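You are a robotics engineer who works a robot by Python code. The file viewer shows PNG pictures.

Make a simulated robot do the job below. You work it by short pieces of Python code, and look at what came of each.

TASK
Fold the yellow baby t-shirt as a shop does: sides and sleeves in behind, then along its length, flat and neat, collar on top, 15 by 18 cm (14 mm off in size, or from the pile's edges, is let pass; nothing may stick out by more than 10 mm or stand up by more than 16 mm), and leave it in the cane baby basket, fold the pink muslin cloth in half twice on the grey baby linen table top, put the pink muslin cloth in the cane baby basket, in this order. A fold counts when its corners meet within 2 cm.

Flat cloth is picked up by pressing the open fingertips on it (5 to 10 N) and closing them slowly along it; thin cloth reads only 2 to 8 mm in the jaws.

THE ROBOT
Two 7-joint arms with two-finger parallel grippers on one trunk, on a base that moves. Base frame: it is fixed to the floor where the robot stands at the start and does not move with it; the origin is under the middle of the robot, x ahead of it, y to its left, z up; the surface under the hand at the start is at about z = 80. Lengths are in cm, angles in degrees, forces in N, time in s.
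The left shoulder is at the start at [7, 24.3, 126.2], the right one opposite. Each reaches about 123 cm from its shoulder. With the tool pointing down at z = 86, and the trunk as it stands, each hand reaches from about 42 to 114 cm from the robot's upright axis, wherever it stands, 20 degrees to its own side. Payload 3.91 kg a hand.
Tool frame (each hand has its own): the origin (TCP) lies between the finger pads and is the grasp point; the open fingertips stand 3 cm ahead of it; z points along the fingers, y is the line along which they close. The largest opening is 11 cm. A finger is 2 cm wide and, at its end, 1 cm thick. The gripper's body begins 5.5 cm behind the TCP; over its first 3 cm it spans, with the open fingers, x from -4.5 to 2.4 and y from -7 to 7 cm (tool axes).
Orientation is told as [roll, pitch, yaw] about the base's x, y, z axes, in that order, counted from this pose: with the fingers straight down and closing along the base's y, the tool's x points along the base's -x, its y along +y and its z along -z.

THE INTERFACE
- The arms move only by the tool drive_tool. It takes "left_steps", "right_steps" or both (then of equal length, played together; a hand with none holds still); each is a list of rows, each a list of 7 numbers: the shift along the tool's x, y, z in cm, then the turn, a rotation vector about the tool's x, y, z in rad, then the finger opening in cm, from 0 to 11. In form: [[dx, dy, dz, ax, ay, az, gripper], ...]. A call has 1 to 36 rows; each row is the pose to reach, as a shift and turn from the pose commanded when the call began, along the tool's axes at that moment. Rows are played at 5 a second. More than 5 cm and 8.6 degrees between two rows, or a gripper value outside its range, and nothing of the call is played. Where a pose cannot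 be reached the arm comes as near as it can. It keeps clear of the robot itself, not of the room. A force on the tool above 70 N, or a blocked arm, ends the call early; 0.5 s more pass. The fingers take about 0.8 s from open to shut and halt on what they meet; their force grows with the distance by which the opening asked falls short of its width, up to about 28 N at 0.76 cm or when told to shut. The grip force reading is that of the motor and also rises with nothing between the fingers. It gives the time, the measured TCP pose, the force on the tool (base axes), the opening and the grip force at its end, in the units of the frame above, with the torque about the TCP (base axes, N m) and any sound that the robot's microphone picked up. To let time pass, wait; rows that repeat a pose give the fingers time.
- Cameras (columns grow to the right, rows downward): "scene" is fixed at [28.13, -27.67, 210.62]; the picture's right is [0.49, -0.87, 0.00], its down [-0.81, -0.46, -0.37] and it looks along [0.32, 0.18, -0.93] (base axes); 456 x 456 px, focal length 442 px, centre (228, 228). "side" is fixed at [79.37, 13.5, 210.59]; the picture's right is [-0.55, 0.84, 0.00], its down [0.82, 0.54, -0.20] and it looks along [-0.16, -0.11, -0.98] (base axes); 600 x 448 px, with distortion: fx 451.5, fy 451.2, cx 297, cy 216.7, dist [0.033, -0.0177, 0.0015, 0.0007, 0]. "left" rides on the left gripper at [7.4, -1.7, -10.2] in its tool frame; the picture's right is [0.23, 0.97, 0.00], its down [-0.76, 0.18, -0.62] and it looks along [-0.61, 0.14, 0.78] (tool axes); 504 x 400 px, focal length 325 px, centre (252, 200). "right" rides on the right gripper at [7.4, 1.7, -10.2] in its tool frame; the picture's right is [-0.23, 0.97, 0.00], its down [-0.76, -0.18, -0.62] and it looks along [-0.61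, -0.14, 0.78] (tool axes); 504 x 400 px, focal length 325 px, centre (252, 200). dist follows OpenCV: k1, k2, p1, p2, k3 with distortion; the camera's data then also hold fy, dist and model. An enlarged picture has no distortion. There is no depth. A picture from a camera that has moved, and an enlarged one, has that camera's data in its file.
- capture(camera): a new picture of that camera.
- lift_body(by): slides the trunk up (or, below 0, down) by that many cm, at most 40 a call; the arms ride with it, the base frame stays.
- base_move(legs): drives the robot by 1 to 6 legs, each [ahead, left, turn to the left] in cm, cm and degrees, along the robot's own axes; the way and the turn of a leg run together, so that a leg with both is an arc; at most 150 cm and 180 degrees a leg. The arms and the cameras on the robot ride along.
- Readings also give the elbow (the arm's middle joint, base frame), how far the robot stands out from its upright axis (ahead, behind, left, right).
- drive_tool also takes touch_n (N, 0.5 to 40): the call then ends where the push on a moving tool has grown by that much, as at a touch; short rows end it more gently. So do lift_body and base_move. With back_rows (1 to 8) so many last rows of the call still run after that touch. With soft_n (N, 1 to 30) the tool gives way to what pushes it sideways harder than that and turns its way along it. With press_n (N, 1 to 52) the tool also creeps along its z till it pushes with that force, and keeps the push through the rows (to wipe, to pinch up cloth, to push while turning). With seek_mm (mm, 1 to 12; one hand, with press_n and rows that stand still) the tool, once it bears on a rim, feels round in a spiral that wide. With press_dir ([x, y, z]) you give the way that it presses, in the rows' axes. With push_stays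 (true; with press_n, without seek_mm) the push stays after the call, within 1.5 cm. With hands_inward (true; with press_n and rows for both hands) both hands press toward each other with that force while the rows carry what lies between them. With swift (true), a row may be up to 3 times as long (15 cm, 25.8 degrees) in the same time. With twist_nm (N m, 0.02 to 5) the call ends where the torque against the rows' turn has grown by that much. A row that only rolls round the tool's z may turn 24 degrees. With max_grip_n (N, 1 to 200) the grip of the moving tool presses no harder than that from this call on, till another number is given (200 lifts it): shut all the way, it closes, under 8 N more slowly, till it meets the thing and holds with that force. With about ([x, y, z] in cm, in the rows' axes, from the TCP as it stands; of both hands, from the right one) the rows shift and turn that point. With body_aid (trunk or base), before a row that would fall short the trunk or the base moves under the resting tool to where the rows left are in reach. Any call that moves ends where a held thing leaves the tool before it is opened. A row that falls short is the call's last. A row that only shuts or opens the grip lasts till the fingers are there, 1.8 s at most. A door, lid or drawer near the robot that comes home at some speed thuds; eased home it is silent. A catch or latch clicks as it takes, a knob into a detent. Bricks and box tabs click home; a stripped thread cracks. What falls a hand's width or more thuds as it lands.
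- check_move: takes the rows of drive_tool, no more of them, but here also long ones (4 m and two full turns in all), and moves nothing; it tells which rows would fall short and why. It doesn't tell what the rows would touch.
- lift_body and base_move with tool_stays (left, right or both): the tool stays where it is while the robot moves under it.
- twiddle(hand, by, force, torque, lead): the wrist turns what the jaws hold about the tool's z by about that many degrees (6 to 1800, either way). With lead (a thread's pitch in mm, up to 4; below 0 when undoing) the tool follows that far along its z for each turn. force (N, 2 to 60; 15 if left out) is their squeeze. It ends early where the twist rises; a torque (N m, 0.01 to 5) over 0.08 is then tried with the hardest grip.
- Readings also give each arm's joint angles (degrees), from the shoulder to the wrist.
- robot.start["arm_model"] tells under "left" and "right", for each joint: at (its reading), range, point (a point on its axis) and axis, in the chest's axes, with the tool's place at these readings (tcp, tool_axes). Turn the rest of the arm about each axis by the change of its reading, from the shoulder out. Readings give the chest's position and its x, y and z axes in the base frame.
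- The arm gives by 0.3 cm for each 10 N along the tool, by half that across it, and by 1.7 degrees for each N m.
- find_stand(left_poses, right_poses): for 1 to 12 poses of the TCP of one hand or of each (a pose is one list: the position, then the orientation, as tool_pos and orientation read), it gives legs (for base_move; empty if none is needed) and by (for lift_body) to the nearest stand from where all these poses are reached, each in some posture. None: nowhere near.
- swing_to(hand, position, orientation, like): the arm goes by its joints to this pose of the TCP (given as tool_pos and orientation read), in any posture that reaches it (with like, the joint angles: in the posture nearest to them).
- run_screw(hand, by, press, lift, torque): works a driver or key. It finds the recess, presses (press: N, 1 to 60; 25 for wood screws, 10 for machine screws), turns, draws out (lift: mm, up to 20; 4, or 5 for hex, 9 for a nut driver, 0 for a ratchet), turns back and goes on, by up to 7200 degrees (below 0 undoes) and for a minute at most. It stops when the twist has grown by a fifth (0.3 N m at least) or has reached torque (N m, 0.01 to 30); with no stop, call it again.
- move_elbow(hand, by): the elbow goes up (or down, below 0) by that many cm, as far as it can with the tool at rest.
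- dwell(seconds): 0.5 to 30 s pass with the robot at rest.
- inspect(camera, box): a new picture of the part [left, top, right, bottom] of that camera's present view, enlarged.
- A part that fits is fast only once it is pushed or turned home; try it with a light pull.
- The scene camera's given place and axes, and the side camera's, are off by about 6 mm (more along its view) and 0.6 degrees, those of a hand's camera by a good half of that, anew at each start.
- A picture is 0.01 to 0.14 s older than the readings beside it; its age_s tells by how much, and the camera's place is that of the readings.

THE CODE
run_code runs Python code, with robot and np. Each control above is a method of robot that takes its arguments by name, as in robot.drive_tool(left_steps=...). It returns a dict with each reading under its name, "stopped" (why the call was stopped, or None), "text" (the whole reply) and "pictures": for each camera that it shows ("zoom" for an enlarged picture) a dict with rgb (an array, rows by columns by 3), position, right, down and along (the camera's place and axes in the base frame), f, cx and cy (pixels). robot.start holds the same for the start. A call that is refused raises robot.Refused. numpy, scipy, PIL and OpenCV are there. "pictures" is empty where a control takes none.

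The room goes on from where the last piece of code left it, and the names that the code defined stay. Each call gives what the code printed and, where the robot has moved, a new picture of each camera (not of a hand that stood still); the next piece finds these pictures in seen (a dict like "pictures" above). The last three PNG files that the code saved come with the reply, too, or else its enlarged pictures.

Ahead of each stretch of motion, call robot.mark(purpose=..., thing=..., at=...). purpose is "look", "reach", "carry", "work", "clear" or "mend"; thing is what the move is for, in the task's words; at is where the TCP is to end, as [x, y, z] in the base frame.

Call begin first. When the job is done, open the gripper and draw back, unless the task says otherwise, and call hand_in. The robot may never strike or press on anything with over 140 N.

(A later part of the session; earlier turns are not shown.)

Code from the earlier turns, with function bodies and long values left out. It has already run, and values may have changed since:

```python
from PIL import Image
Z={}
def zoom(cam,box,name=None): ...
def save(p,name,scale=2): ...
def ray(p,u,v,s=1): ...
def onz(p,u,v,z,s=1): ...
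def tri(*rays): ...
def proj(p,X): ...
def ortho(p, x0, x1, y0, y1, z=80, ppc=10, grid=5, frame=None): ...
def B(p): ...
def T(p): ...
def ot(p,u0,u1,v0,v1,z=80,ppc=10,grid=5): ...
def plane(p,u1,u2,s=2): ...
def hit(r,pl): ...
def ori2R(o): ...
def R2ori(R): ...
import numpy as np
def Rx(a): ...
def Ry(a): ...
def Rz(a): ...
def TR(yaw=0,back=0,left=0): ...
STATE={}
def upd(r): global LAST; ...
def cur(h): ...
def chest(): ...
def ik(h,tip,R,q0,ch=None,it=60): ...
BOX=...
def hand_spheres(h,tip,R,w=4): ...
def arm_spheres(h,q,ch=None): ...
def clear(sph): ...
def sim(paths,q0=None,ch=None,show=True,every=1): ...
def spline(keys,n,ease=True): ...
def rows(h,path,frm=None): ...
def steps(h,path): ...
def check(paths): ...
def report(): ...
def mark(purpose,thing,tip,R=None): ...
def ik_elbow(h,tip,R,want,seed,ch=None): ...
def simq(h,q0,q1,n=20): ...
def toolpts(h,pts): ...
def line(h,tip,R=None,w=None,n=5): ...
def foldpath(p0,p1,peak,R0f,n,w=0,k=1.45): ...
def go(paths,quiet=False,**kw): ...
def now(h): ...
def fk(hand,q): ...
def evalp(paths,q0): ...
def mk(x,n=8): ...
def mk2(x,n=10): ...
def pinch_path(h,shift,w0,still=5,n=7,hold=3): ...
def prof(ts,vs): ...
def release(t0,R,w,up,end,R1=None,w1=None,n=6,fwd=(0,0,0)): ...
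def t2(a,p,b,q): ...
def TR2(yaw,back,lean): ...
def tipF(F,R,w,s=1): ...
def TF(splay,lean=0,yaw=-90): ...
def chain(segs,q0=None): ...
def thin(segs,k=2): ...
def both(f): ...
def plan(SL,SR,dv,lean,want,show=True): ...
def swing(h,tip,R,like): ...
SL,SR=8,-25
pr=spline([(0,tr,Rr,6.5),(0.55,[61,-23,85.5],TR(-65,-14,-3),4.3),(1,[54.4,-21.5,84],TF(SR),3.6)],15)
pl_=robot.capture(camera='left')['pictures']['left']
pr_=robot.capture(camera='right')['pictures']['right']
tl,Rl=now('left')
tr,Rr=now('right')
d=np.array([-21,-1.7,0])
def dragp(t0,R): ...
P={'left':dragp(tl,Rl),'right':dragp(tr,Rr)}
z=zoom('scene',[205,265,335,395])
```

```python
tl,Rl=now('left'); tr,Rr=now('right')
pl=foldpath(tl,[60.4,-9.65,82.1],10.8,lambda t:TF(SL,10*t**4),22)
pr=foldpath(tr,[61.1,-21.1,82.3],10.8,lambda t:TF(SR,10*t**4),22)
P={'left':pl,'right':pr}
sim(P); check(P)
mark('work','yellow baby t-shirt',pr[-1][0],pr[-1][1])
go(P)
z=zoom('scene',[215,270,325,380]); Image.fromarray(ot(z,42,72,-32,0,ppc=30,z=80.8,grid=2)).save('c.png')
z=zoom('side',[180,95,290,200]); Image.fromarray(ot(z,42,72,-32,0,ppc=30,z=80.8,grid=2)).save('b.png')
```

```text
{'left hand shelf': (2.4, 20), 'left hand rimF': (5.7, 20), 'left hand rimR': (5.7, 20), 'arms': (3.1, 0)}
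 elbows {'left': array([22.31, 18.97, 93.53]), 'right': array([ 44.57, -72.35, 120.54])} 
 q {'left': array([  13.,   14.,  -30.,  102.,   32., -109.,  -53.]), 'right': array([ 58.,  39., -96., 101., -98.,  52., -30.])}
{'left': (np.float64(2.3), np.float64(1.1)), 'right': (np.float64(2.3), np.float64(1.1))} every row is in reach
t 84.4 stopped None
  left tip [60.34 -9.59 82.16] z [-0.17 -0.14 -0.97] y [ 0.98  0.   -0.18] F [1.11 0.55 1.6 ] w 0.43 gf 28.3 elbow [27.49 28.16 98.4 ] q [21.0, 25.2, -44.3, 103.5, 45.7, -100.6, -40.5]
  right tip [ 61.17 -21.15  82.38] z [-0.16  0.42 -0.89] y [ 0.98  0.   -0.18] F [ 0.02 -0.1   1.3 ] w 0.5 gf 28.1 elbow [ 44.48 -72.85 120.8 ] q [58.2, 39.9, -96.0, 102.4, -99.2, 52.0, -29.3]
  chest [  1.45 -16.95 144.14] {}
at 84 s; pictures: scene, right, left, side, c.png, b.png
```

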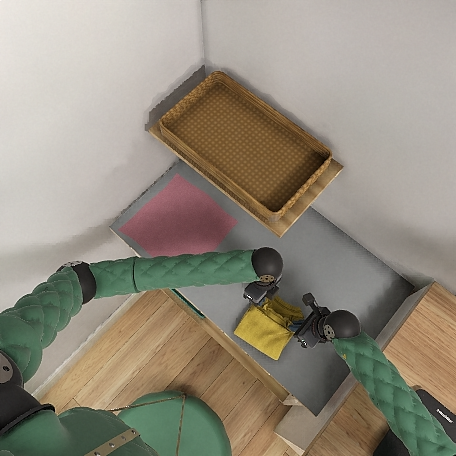

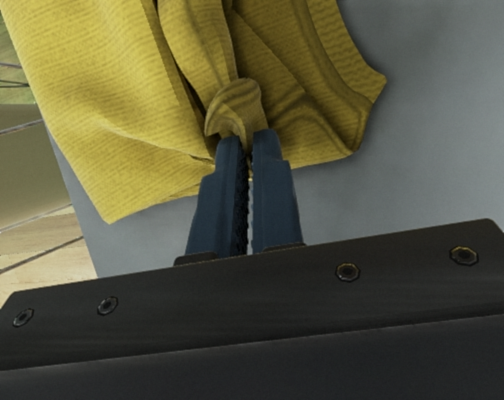

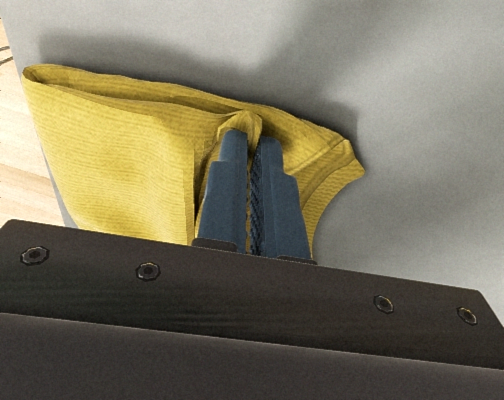

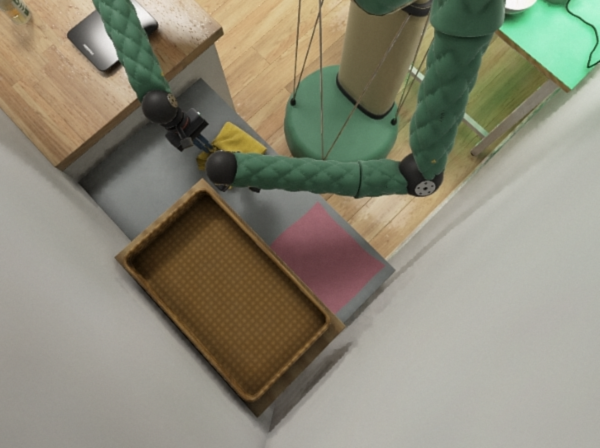

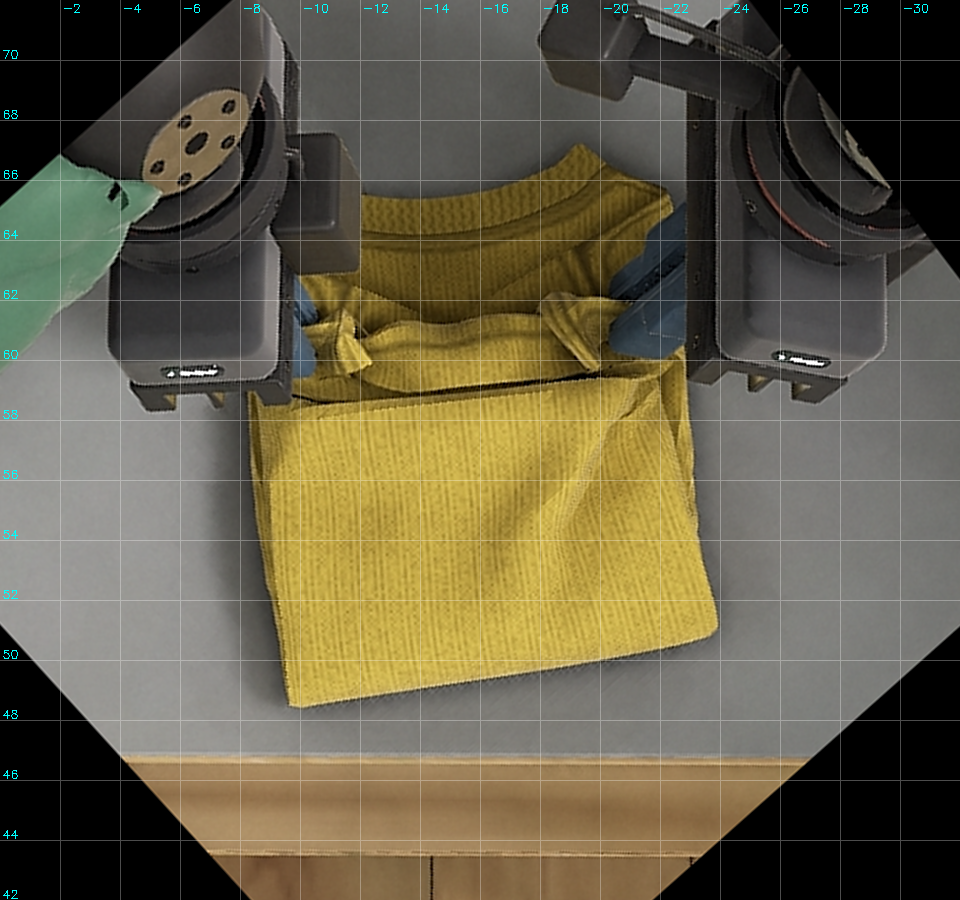

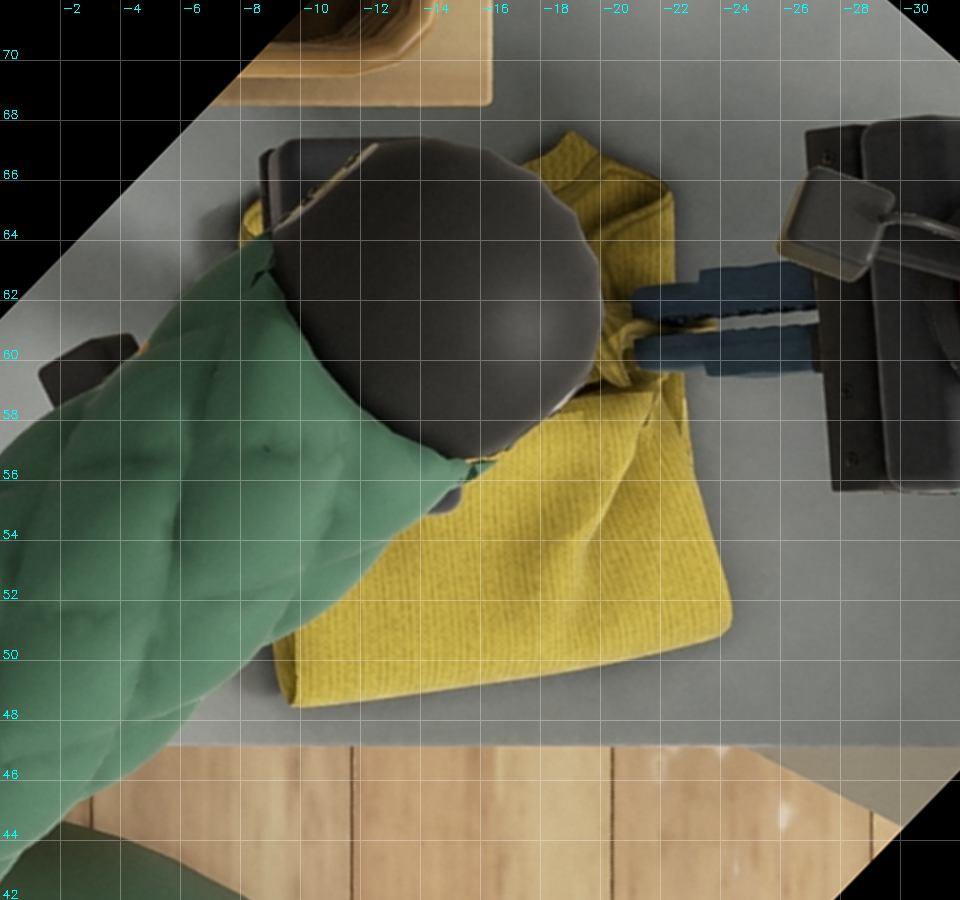

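```python
pl_=zoom('left',[0,0,504,400]); pr_=zoom('right',[0,0,504,400])
Image.fromarray(np.hstack([ot(pl_,46,70,-20,-4,ppc=36,z=80.4,grid=2),ot(pr_,46,70,-28,-12,ppc=36,z=80.4,grid=2)])).save('a.png')
z=zoom('left',[10,30,380,260]); save(z,'b.png')
z=zoom('right',[60,0,400,250]); save(z,'c.png')
```

```text
at 84 s; pictures: a.png, b.png, c.png
```

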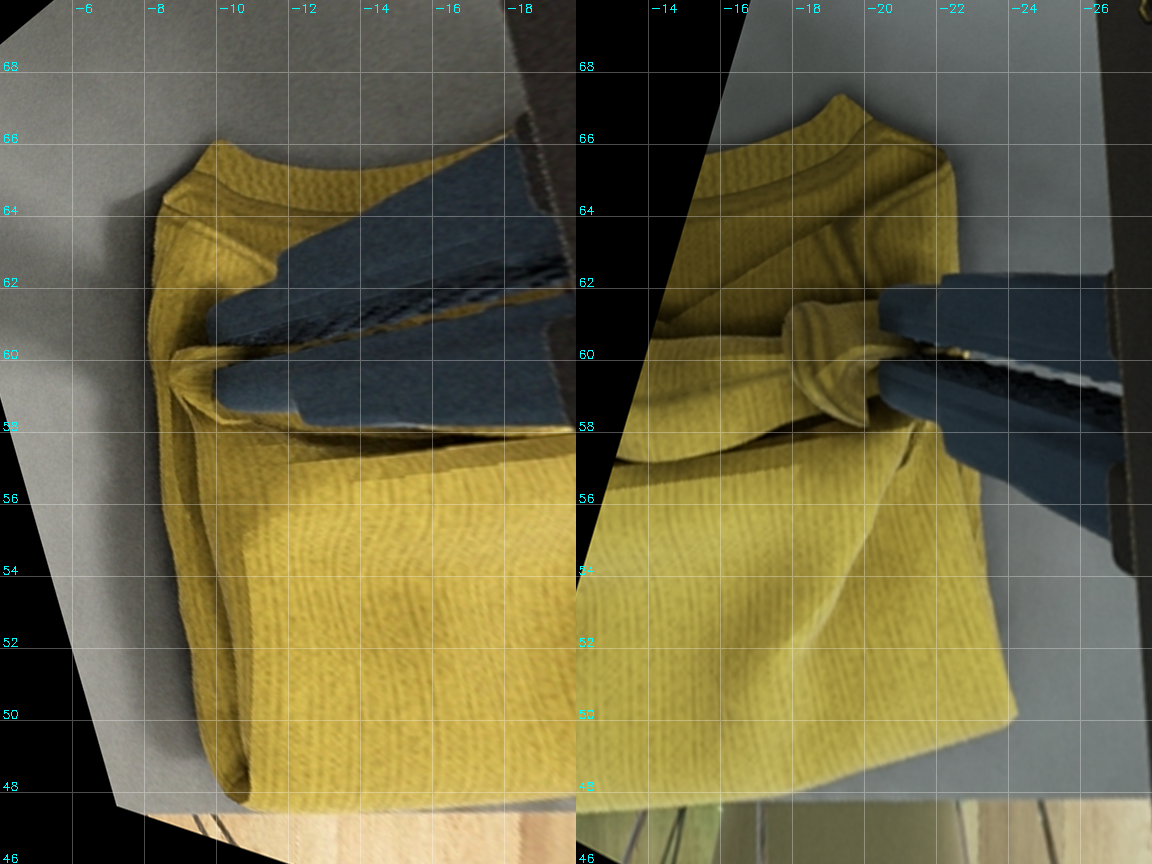

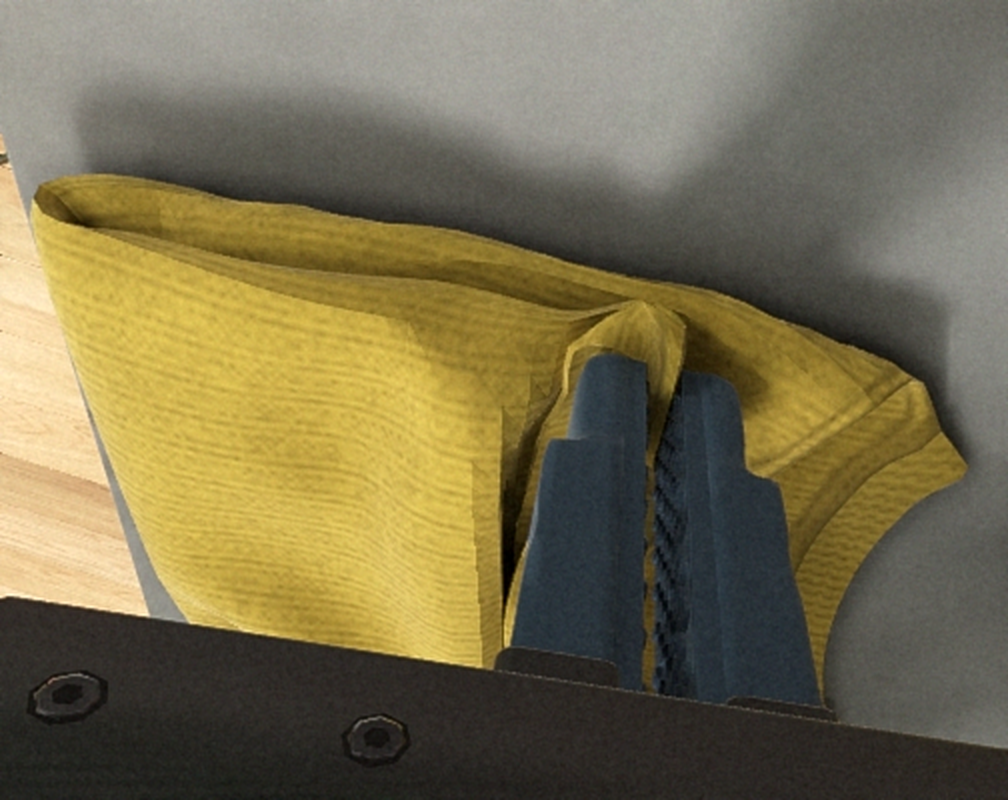

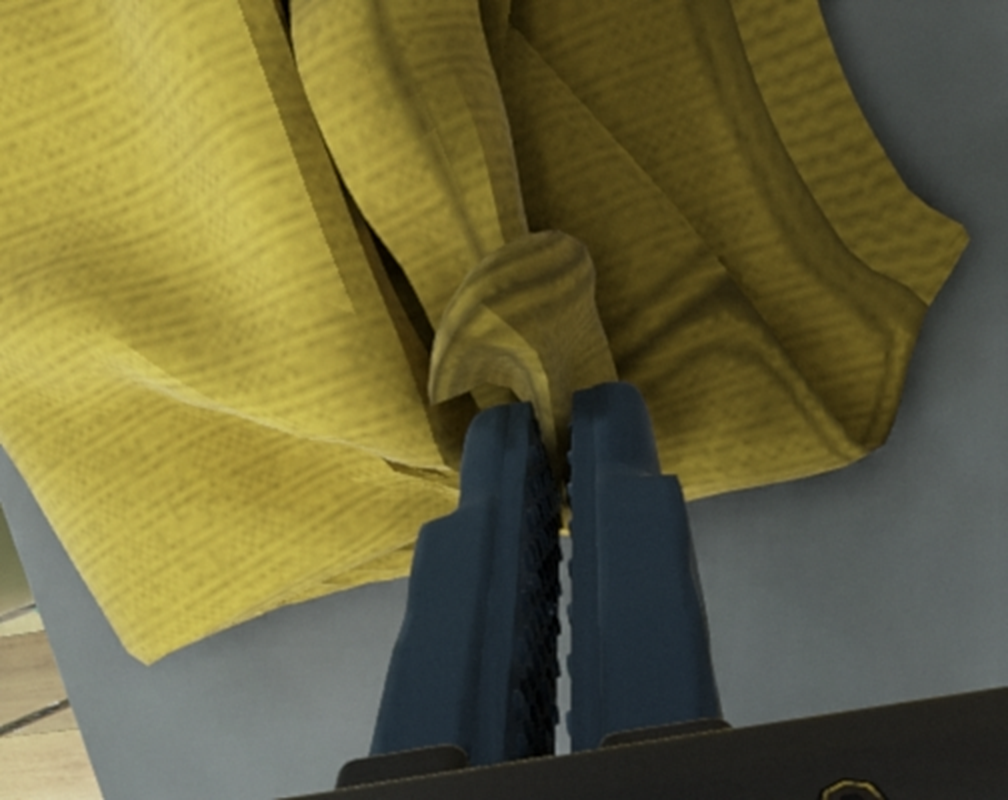

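```python
tl,Rl=now('left'); tr,Rr=now('right')
pl=release(tl,Rl,2.2,0.15,tl+[1.2,0,3.2],TF(SL,0),3.5,fwd=(0.7,0,0))
pr=release(tr,Rr,2.2,0.15,tr+[1.2,0,3.2],TF(SR,0),3.5,fwd=(0.7,0,0))
P={'left':pl,'right':pr}
sim(P); check(P)
mark('clear','yellow baby t-shirt',pr[-1][0],pr[-1][1])
go(P)
z=zoom('scene',[225,275,315,365]); Z['s1']=z; Image.fromarray(ot(z,44,72,-30,-2,ppc=32,z=80.8,grid=2)).save('c.png')
z=zoom('left',[30,40,400,260]); save(z,'a.png'); Z['l1']=z
z=zoom('right',[60,0,400,250]); save(z,'b.png'); Z['r1']=z
```

```text
{'left arm shelf': (4.8, 3), 'left hand shelf': (1.9, 3), 'left hand rimF': (5.4, 3), 'left hand rimR': (5.4, 3), 'arms': (3.1, 0)}
 elbows {'left': array([27.8 , 29.43, 98.91]), 'right': array([ 44.47, -74.12, 122.07])} 
 q {'left': array([ 21.,  27., -45., 108.,  40., -97., -40.]), 'right': array([  59.,   42.,  -96.,  107., -111.,   49.,  -23.])}
{'left': (np.float64(0.8), np.float64(2.1)), 'right': (np.float64(0.8), np.float64(2.1))} every row is in reach
t 92.3 stopped None
  left tip [61.58 -9.56 85.34] z [-0.   -0.14 -0.99] y [ 1.  0. -0.] F [0.68 0.15 1.7 ] w 3.49 gf 0.1 elbow [27.23 29.84 99.1 ] q [21.0, 27.1, -44.8, 109.3, 39.8, -96.8, -39.4]
  right tip [ 62.37 -21.14  85.51] z [-0.    0.42 -0.91] y [ 1.  0. -0.] F [-0.13 -0.34 -0.2 ] w 3.53 gf 0.0 elbow [ 43.9  -74.41 122.1 ] q [59.3, 42.0, -95.6, 108.0, -111.3, 49.9, -22.9]
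  chest [  1.42 -16.95 144.14] {}
at 92 s; pictures: scene, right, left, side, c.png, a.png, b.png
```

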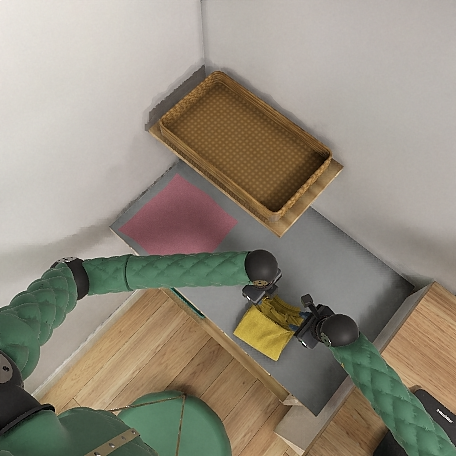

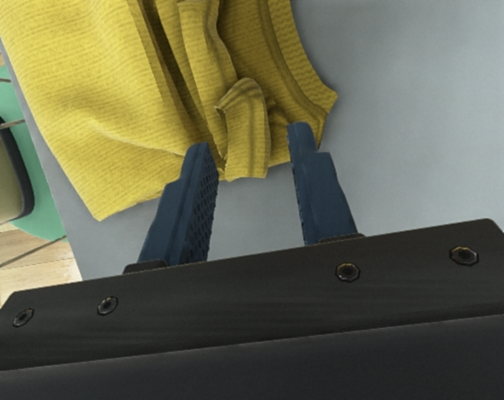

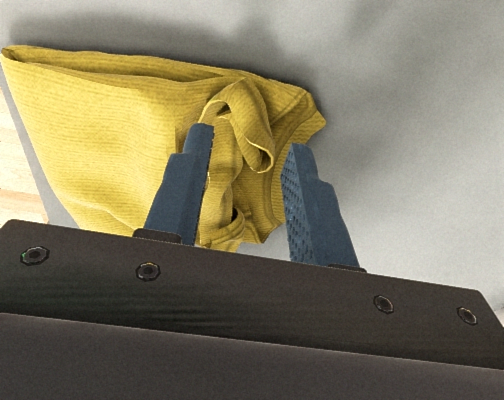

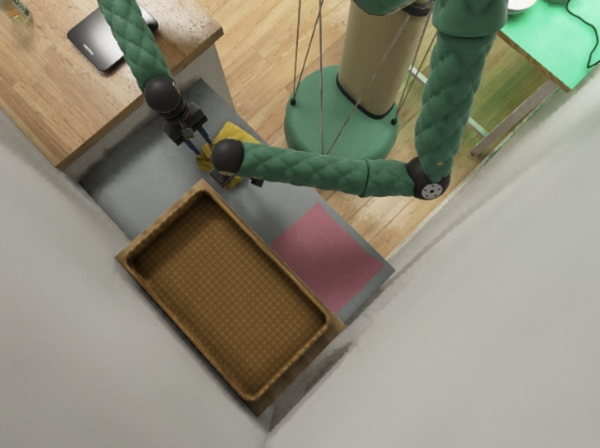

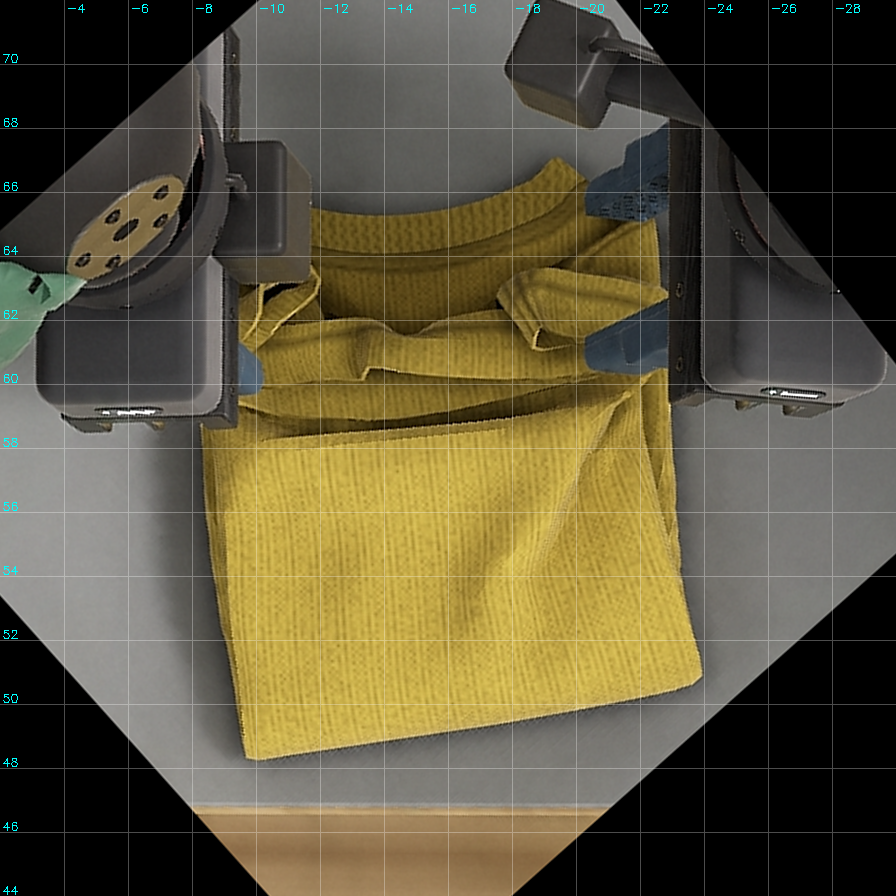

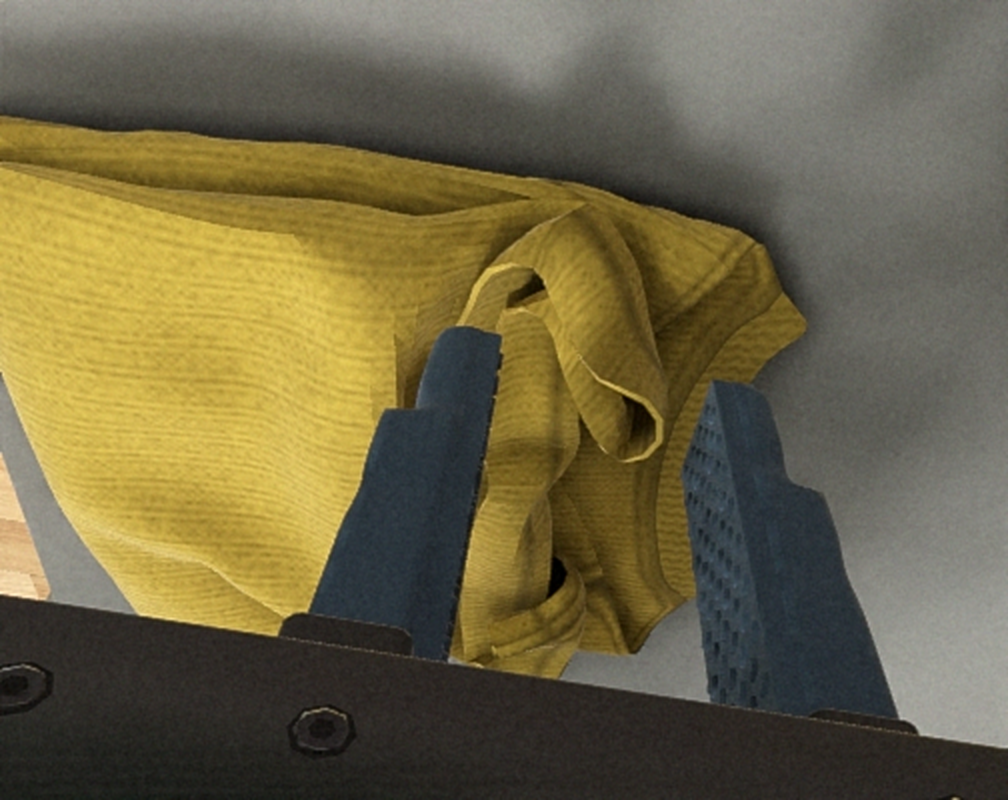

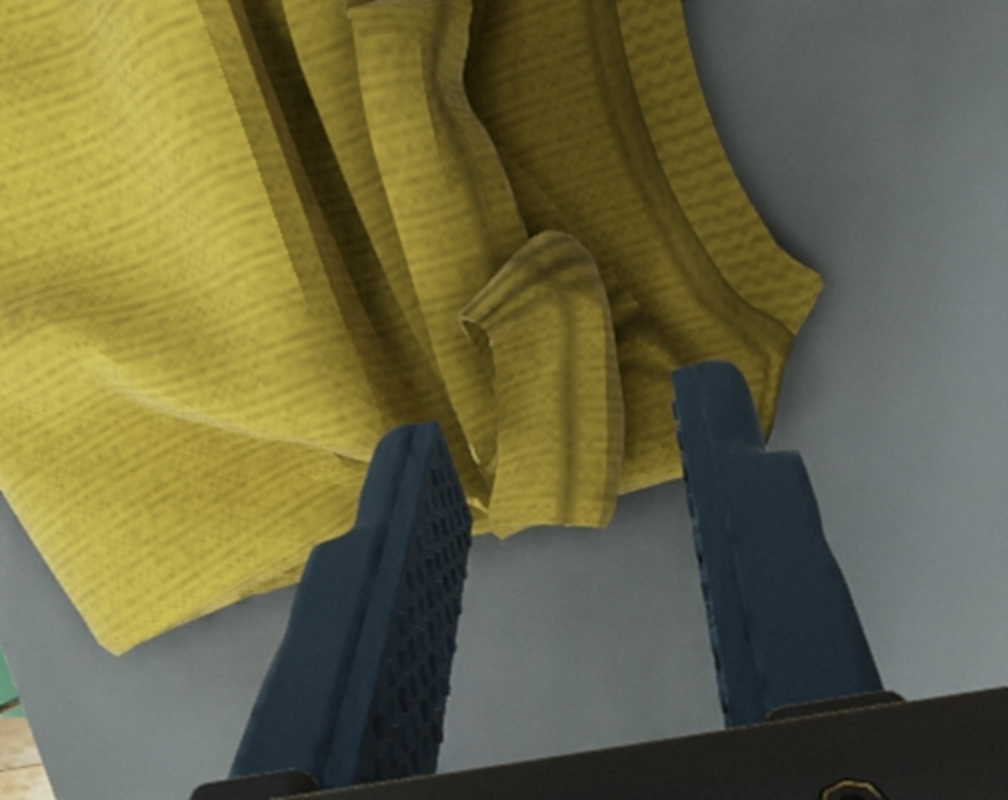

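```python
save(Z['s1'],'a.png')
# ortho-picture points (u,v at z=80.8) -> scene rays
def sray(u,v,z=80.8,p=None):
    p=p or Z['s1']; o=np.array(p['position']); d=B([u,v,z])-o; return o,d/np.linalg.norm(d)
def splane(a,b):
    o,d1=sray(*a); _,d2=sray(*b); n=np.cross(d1,d2); return o,n/np.linalg.norm(n)
def t3(uv,cam,q):
    X,e=tri(sray(*uv),ray(Z[cam],*q,2)); return T(X),e
print('right flap corner',t3((61.1,-18.7),'r1',(462,318)))
print('back hem kink',t3((60.15,-13.35),'r1',(348,10)))
print('left flap corner',t3((63.2,-11.9),'l1',(640,458)))
print('right collar tip',t3((67.05,-19.3),'r1',(822,283)))
for nm,a,b,qs_ in [('ridge',(58.4,-12),(59.2,-18),[(235,10),(300,190),(380,360)]),('front hem',(58.85,-14),(59.7,-19),[(283,10),(330,160),(420,360)]),('back hem',(60.4,-14.5),(60.15,-18),[(358,100),(395,250)]),('back roll',(61.7,-15),(62.3,-17.5),[(475,115),(515,195)])]:
    print(nm,[T(hit(ray(Z['r1'],*q,2),splane(a,b))) for q in qs_])
```

```text
right flap corner (array([ 60.64, -18.75,  82.95]), [0.02, 0.02])
back hem kink (array([ 59.79, -13.43,  82.62]), [0.03, 0.03])
left flap corner (array([ 62.69, -12.09,  83.55]), [0.12, 0.12])
right collar tip (array([ 67.53, -19.33,  78.92]), [0.05, 0.05])
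ridge [array([ 58.07, -13.16,  83.21]), array([ 58.44, -16.15,  83.35]), array([ 58.95, -19.16,  82.83])]
front hem [array([ 58.44, -12.81,  81.79]), array([ 58.79, -15.56,  82.36]), array([ 59.49, -19.28,  82.07])]
back hem [array([ 59.82, -15.04,  83.43]), array([ 59.74, -17.4 ,  83.01])]
back roll [array([ 61.5 , -15.36,  82.05]), array([ 61.89, -16.78,  81.85])]
at 92 s; pictures: a.png
```

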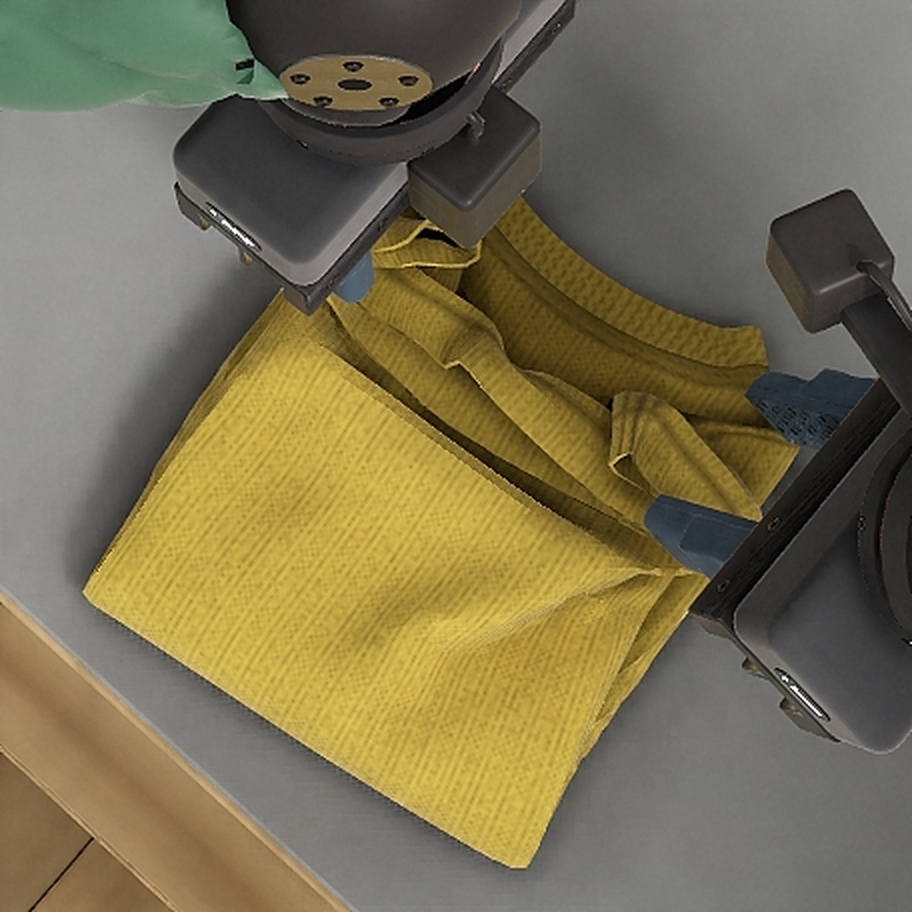

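```python
zs=zoom('side',[105,170,360,425]); zc=zoom('scene',[140,60,345,250]); Z['bs']=zs; Z['bc']=zc
Image.fromarray(np.vstack([ot(zs,66,99,-8,44,ppc=18,z=115.3,grid=2),ot(zc,66,99,-8,44,ppc=18,z=115.3,grid=2)])).save('a.png')
Image.fromarray(np.vstack([ot(zs,66,99,-8,44,ppc=18,z=111.2,grid=2),ot(zc,66,99,-8,44,ppc=18,z=111.2,grid=2)])).save('b.png')
```

```text
at 92 s; pictures: a.png, b.png
```

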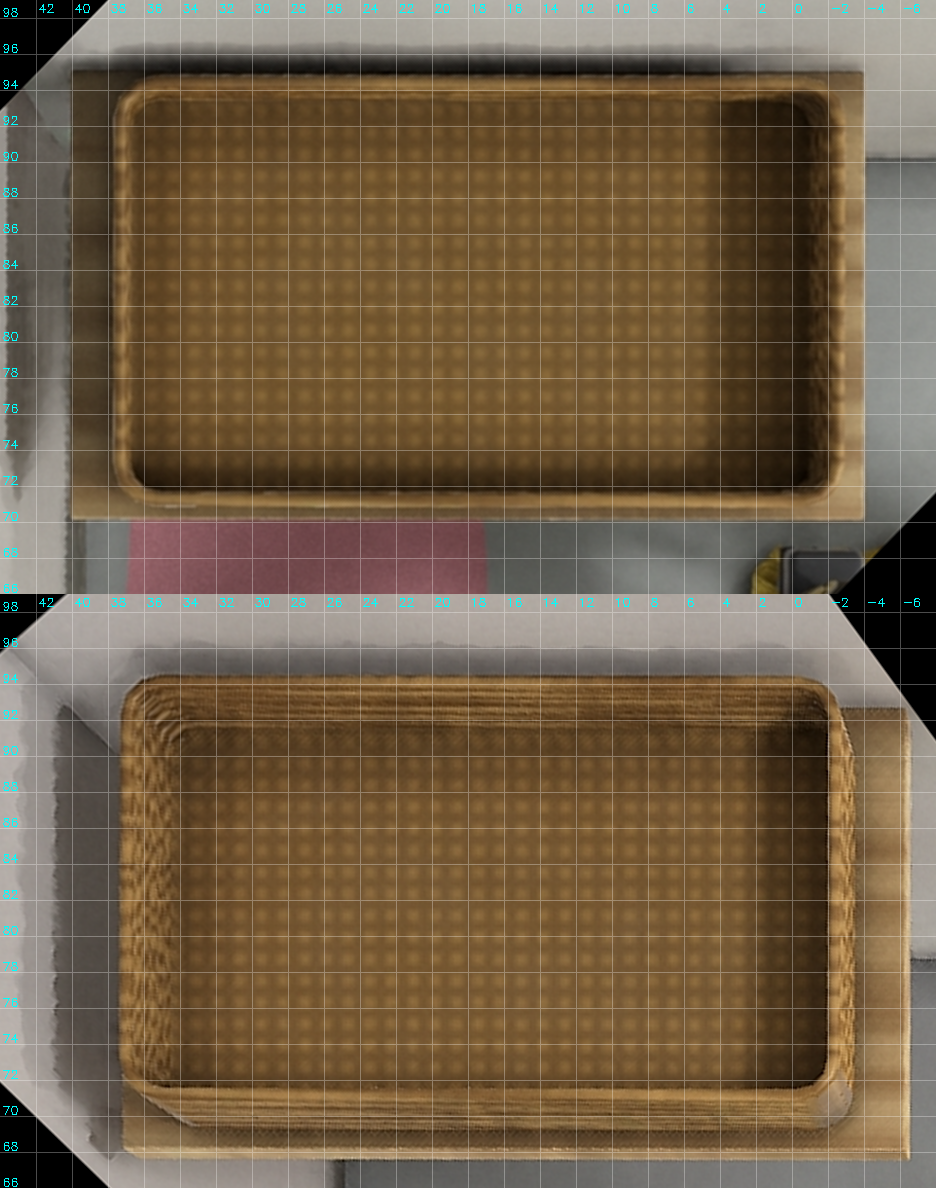

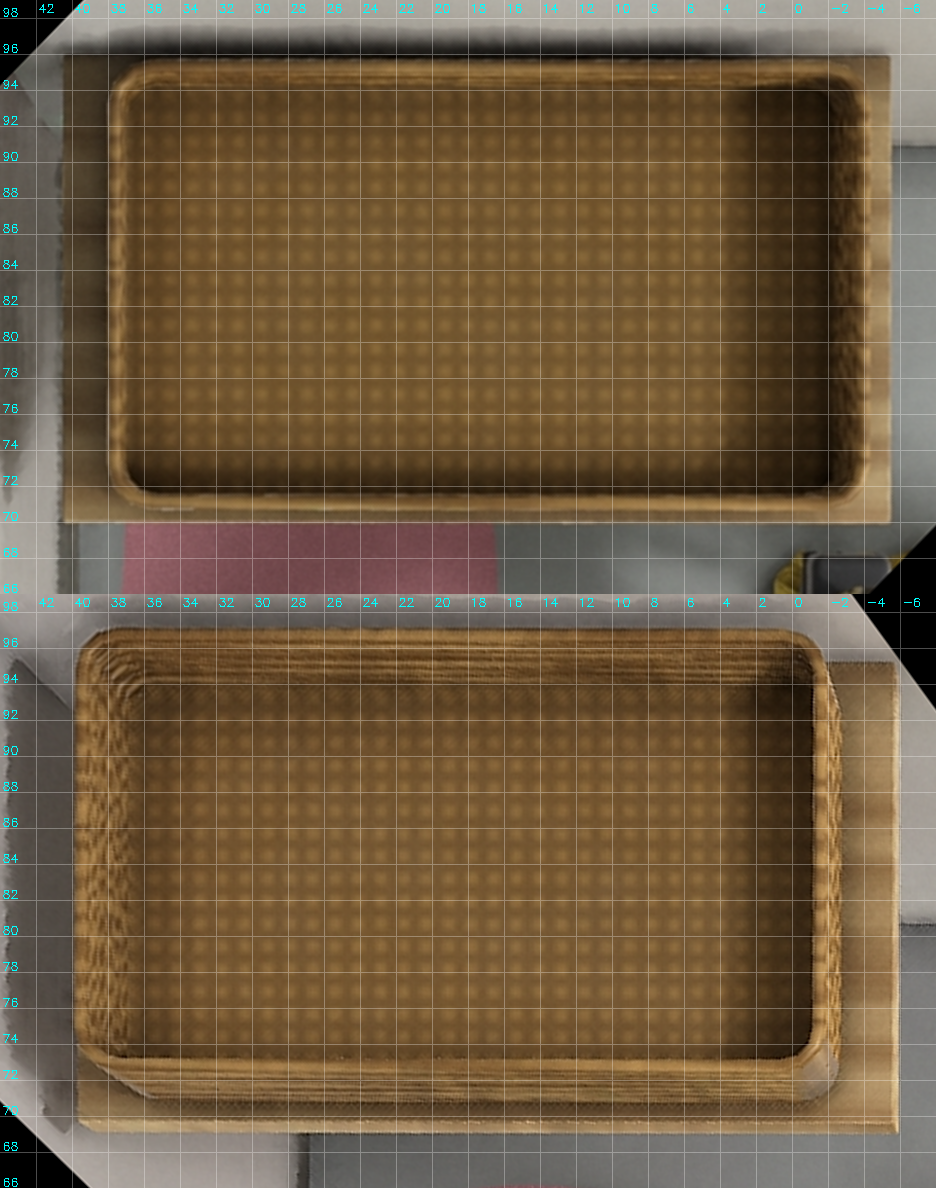

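```python
BOX.update({'rimF':([70.7,-2.8,110],[71.8,37.7,115.7]),'rimB':([93.6,-2.8,110],[94.8,37.7,115.7]),'rimR':([70.7,-2.8,110],[94.8,-1.7,115.7]),'rimL':([70.7,36.5,110],[94.8,37.7,115.7])})
BOX['shelf']=([69.6,-5.7,108.6],[97,41,111.0]); BOX['table']=([46.8,-42,77],[97,43,80])
def TC(h,lean,splay=14,yaw=0): return Rz(yaw)@Ry(lean)@TR(-90 if h=='left' else 90,splay,0)
def upv(h,R): return R[:,1]*(1 if h=='left' else -1)     # toward the upper (far) finger
def tipU(h,F,R,w): return np.array(F,float)-w/2*upv(h,R)
RCl,RCr=TC('left',-48,yaw=8),TC('right',-48,yaw=8)
for h,R,F,wants in(('left',RCl,[52.6,-11.5,85],[[0,20,92]]),('right',RCr,[54.2,-21,85],[[0,-52,92],[10,-65,100],[25,-78,112]])):
    for want in wants:
        for F_ in (F,[47,F[1]-.8,80.8]):
            q,e,err=ik_elbow(h,tipU(h,F_,R,10),R,np.array(want),[0,20,-40,120,-10,-55,-50]); print(h,F_,q.round(0),e,round(err,2))
def simq2(h,q0,q1,qo,n=25):
    c,C=chest(); worst={}; tips=[]; o='left' if h=='right' else 'right'
    _,_,tc,R=fk(o,qo); R=C@R; so=arm_spheres(o,qo)[0]+hand_spheres(o,C@tc+c+3*R[:,2],R,10); A=np.array([p for p,r in so]); ra=np.array([r for p,r in so])
    for t in np.linspace(0,1,n):
        q=np.array(q0)*(1-t)+np.array(q1)*t; _,_,tc,R=fk(h,q); R=C@R; tip=C@tc+c+3*R[:,2]; tips.append(tip)
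        sp=arm_spheres(h,q)[0]+hand_spheres(h,tip,R,8)+[(tip,2.5)]
        for k,d in clear(sp).items(): worst[k]=min(worst.get(k,99),round(d,1))
        worst['arms']=min(worst.get('arms',99),round(float(min((np.linalg.norm(A-p,axis=1)-ra-r).min() for p,r in sp)),1))
    tips=np.array(tips); d=tips[-1]-tips[0]; L=np.linalg.norm(d); d/=L; s=np.clip((tips-tips[0])@d,0,L)
    print({k:v for k,v in worst.items() if v<8},'dev',np.linalg.norm(tips-tips[0]-s[:,None]*d,axis=1).max().round(1),'zmin',tips[:,2].min().round(1)); return tips
ql,_,_=ik_elbow('left',tipU('left',[52.6,-11.5,86],RCl,10),RCl,np.array([0,20,92]),[0,20,-40,120,-10,-55,-50])
for want in [[0,-52,92],[10,-65,100],[25,-78,112]]:
    qr,e,err=ik_elbow('right',tipU('right',[54.2,-24,88],RCr,10),RCr,np.array(want),[0,20,-40,120,-10,-55,-50]); print(qr.round(0),e)
    print(simq2('right',STATE['right_joint angles'],qr,ql)[::4])
print(simq2('left',STATE['left_joint angles'],ql,STATE['right_joint angles'])[::4])
```

```text
left [52.6, -11.5, 85] [-17.  20. -37. 122. -24. -54. -39.] [-4.87 23.99 94.05] 0.0
left [47, -12.3, 80.8] [-19.  24. -43. 119. -32. -52. -28.] [-6.61 26.94 95.59] 0.0
right [54.2, -21, 85] [-19.  18. -28. 121.  -1. -47. -69.] [ -6.33 -55.75  93.98] 0.0
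right [47, -21.8, 80.8] [-25.  22. -31. 121.  -9. -40. -60.] [-10.82 -59.93  96.93] 0.0
right [54.2, -21, 85] [ -3.  35. -50. 121. -11. -49. -37.] [  7.35 -69.95  98.41] 0.0
right [47, -21.8, 80.8] [ -5.  40. -58. 121. -23. -47. -23.] [  5.96 -73.33 100.76] 0.0
right [54.2, -21, 85] [ 28.  45. -88. 121. -18. -57.  -3.] [ 27.18 -76.57 108.27] 0.0
right [47, -21.8, 80.8] [ 28.  45. -97. 121. -28. -59.   7.] [ 26.49 -76.85 108.18] 0.0
[-21.  17. -23. 125.   4. -49. -74.] [ -7.86 -55.87  94.47]
{'shelf': 6.5, 'table': 1.8, 'cab': 2.7, 'cabstuff': -0.9, 'arms': 3.5} dev 29.8 zmin 84.3
[[ 61.96 -21.12  85.96]
 [ 54.45  -6.35  92.74]
 [ 53.64   0.3  102.1 ]
 [ 57.82  -1.22 107.08]
 [ 61.73  -8.26 104.1 ]
 [ 60.09 -17.    94.78]
 [ 50.89 -24.47  84.28]]
[ -7.  37. -44. 125.  -7. -50. -41.] [  5.27 -71.51  99.49]
{'table': 1.8, 'cab': 3.4, 'cabstuff': 0.0, 'arms': 3.3} dev 21.6 zmin 84.3
[[ 61.96 -21.12  85.96]
 [ 55.23 -10.77  90.31]
 [ 53.74  -5.77  96.53]
 [ 56.01  -6.37 100.1 ]
 [ 58.49 -11.19  98.48]
 [ 57.45 -17.95  92.23]
 [ 50.89 -24.47  84.28]]
[ 28.  49. -85. 125. -16. -56.  -5.] [ 25.77 -79.47 110.59]
{'table': 1.8, 'cab': 3.7, 'cabstuff': 2.0, 'arms': 4.6} dev 16.0 zmin 84.3
[[ 61.96 -21.12  85.96]
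 [ 56.01 -14.32  88.72]
 [ 53.82 -10.55  92.8 ]
 [ 54.57 -10.28  95.31]
 [ 56.   -13.15  94.45]
 [ 55.42 -18.26  90.2 ]
 [ 50.88 -24.47  84.28]]
{'shelf': 3.8, 'rimF': 5.7, 'rimR': 5.7, 'table': -2.4, 'wallL': 6.2, 'arms': 3.4} dev 4.2 zmin 80.1
[[ 61.23  -9.48  85.82]
 [ 59.78 -10.71  83.02]
 [ 58.16 -11.58  81.19]
 [ 56.34 -12.08  80.27]
 [ 54.27 -12.27  80.2 ]
 [ 51.92 -12.2   80.91]
 [ 49.29 -11.97  82.28]]
at 92 s; pictures: none, as the robot has not moved
```

```python
LEAN=-40
RCl,RCr=TC('left',LEAN,yaw=9),TC('right',LEAN,yaw=9)
FL,FR=np.array([52.25,-11.4,80.9]),np.array([53.85,-20.9,80.9])
tl,Rl=now('left')
pl=spline([(0,tl,Rl,3.5),(0.5,[52.5,-10.6,87.2],TC('left',-22,12,5),6.0),(0.8,tipU('left',FL+[-0.6,0,7],RCl,10.6),RCl,10.6),(1,tipU('left',FL+[0,0,4],RCl,11),RCl,11)],16)
def fingers(h,path):
    return np.array([[t+w/2*upv(h,R),t-w/2*upv(h,R)] for t,R,w in path])
print(fingers('left',pl)[5:,1])
P={'left':pl}; q=sim(P); check(P)
tipR=np.array([50.2,-23.5,86.5])
qr,e,err=ik_elbow('right',tipR,RCr,np.array([26,-78,111]),[0,20,-40,120,-10,-55,-50]); print(qr.round(0),e)
print(simq2('right',STATE['right_joint angles'],qr,q['left'])[::4])
```

```text
[[ 52.92 -10.3   86.55]
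 [ 51.32 -10.56  86.36]
 [ 49.73 -10.84  86.08]
 [ 47.78 -11.31  85.28]
 [ 45.7  -11.93  83.81]
 [ 44.2  -12.46  82.23]
 [ 43.63 -12.67  81.06]
 [ 43.57 -12.69  80.18]
 [ 43.6  -12.71  79.28]
 [ 43.73 -12.72  78.48]
 [ 43.93 -12.72  77.83]]
{'left arm wallL': (1.3, 9), 'left hand shelf': (4.5, 0), 'arms': (3.4, 0)}
 elbows {'left': array([ 8.18, 34.12, 96.95]), 'right': array([ 44.26, -74.33, 122.09])} 
 q {'left': array([ -2.,  33., -54., 124., -16., -68., -20.]), 'right': array([  59.,   42.,  -96.,  108., -111.,   50.,  -23.])}
{'left': (np.float64(2.2), np.float64(6.3))} every row is in reach
[ 28.  49. -81. 129.  -1. -60. -13.] [ 26.25 -79.1  110.44]
{'table': 3.5, 'cab': 5.4, 'cabstuff': 4.6, 'arms': 5.3} dev 17.8 zmin 86.0
[[ 61.96 -21.12  85.96]
 [ 55.92 -13.46  90.11]
 [ 54.29  -9.46  95.54]
 [ 55.82  -9.47  98.67]
 [ 57.56 -12.7   97.53]
 [ 56.3  -17.81  92.61]
 [ 50.2  -23.5   86.5 ]]
at 92 s; pictures: scene, side
```

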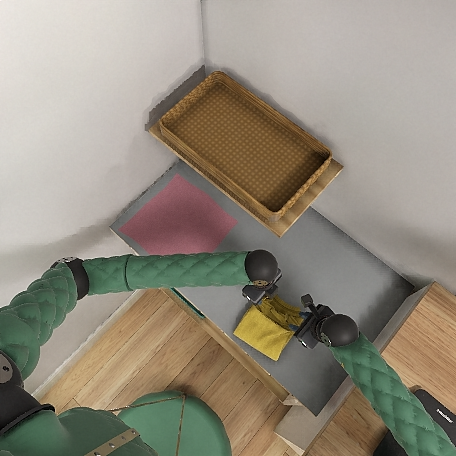

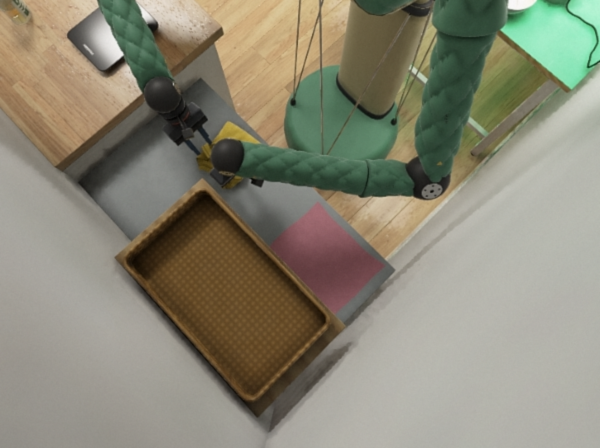

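```python
mark('reach','yellow baby t-shirt',pl[-1][0],pl[-1][1])
upd(robot.move_elbow(hand='left',by=-6)); report()
q=sim(P)
```

```text
t 93.6 stopped None
  left tip [61.57 -9.62 85.36] z [ 0.   -0.14 -0.99] y [1. 0. 0.] F [0.64 0.35 1.5 ] w 3.49 gf 0.0 elbow [20.4  19.43 93.1 ] q [11.0, 14.7, -28.9, 109.3, 26.2, -105.9, -53.7]
  right tip [ 62.35 -21.19  85.5 ] z [-0.    0.42 -0.91] y [ 1.  0. -0.] F [ 0.01 -0.51 -0.1 ] w 3.53 gf 0.1 elbow [ 43.98 -74.29 122.1 ] q [59.2, 41.9, -95.6, 107.9, -111.3, 49.9, -22.9]
  chest [  1.34 -17.09 144.16] {}
{'left hand shelf': (4.5, 0), 'arms': (3.4, 0)}
 elbows {'left': array([-3.46, 24.38, 93.93]), 'right': array([ 44.21, -74.37, 121.98])} 
 q {'left': array([-15.,  21., -37., 124., -16., -63., -40.]), 'right': array([  59.,   42.,  -96.,  108., -111.,   50.,  -23.])}
at 94 s; pictures: scene, side
```

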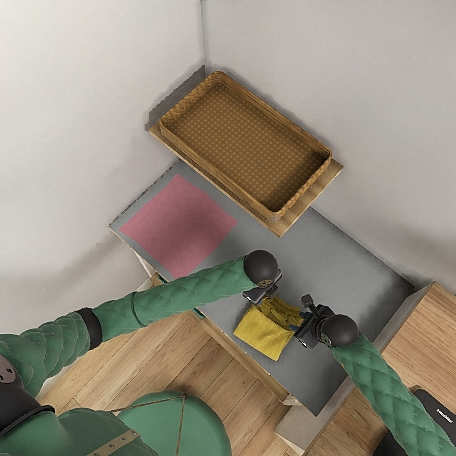

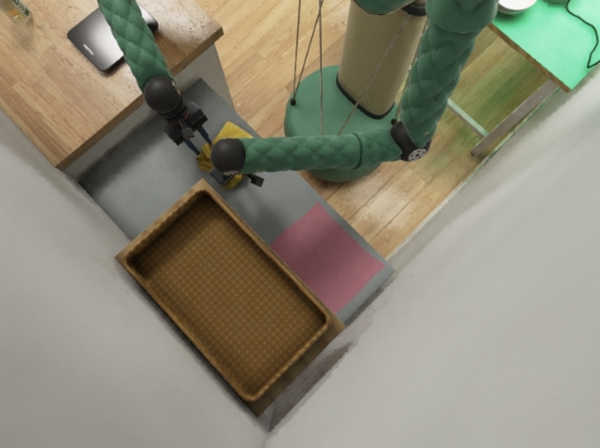

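```python
go(P)
print(simq2('right',STATE['right_joint angles'],qr,STATE['left_joint angles'])[::6])
mark('reach','yellow baby t-shirt',tipR,RCr)
try:
    swing('right',tipR,RCr,qr); report(); print(LAST['text'][:200])
except robot.Refused as ex: print('refused',ex)
z=zoom('scene',[225,275,315,365]); Z['s1']=z; Image.fromarray(ot(z,44,72,-30,-2,ppc=32,z=80.8,grid=2)).save('c.png')
```

```text
t 97.0 stopped None
  left tip [ 48.05 -12.07  81.44] z [ 0.65 -0.14 -0.74] y [0.76 0.12 0.64] F [-0.7   0.87  2.5 ] w 10.91 gf 0.1 elbow [-4.03 24.4  94.  ] q [-15.8, 20.7, -37.3, 124.1, -16.3, -62.5, -40.0]
  right tip [ 62.33 -21.18  85.5 ] z [-0.    0.42 -0.91] y [ 1.  0. -0.] F [-0.01 -0.41  0.  ] w 3.53 gf 0.0 elbow [ 43.98 -74.29 122.  ] q [59.2, 41.8, -95.5, 107.6, -110.9, 49.8, -23.3]
  chest [  1.06 -17.   144.13] {}
{'table': 3.5, 'cab': 5.4, 'cabstuff': 4.6, 'arms': 5.4} dev 17.7 zmin 86.0
[[ 61.89 -21.02  85.96]
 [ 54.53 -10.9   92.92]
 [ 55.72  -9.48  98.67]
 [ 57.28 -15.14  95.46]
 [ 49.98 -23.52  86.61]]
t 100.8 stopped None
  left tip [ 48.04 -12.06  81.46] z [ 0.65 -0.14 -0.74] y [0.76 0.12 0.64] F [-0.95  0.61  2.4 ] w 10.91 gf 0.1 elbow [-3.94 24.42 94.  ] q [-15.7, 20.8, -37.2, 124.0, -16.0, -62.5, -40.1]
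  right tip [ 50.14 -23.54  86.5 ] z [ 0.58  0.34 -0.74] y [-0.76 -0.12 -0.64] F [-0.03 -0.31  0.2 ] w 3.53 gf 0.0 elbow [ 25.67 -79.03 110.2 ] q [27.3, 48.4, -80.3, 128.8, -1.3, -60.2, -13.6]
  chest [  0.83 -17.03 144.13] {}
clock: 100.8
left_tool_pos: [42.5, -21.26, 83.69]
left_orientation: [40.9, -10.6, -102.6]
left_wrist_force: [-0.8, 0.8, 2.4]
left_torque: [0.08, 0.09, -0.01]
left_gripper_width: 10.91
left_gripper_for
at 101 s; pictures: scene, right, left, side, c.png
```

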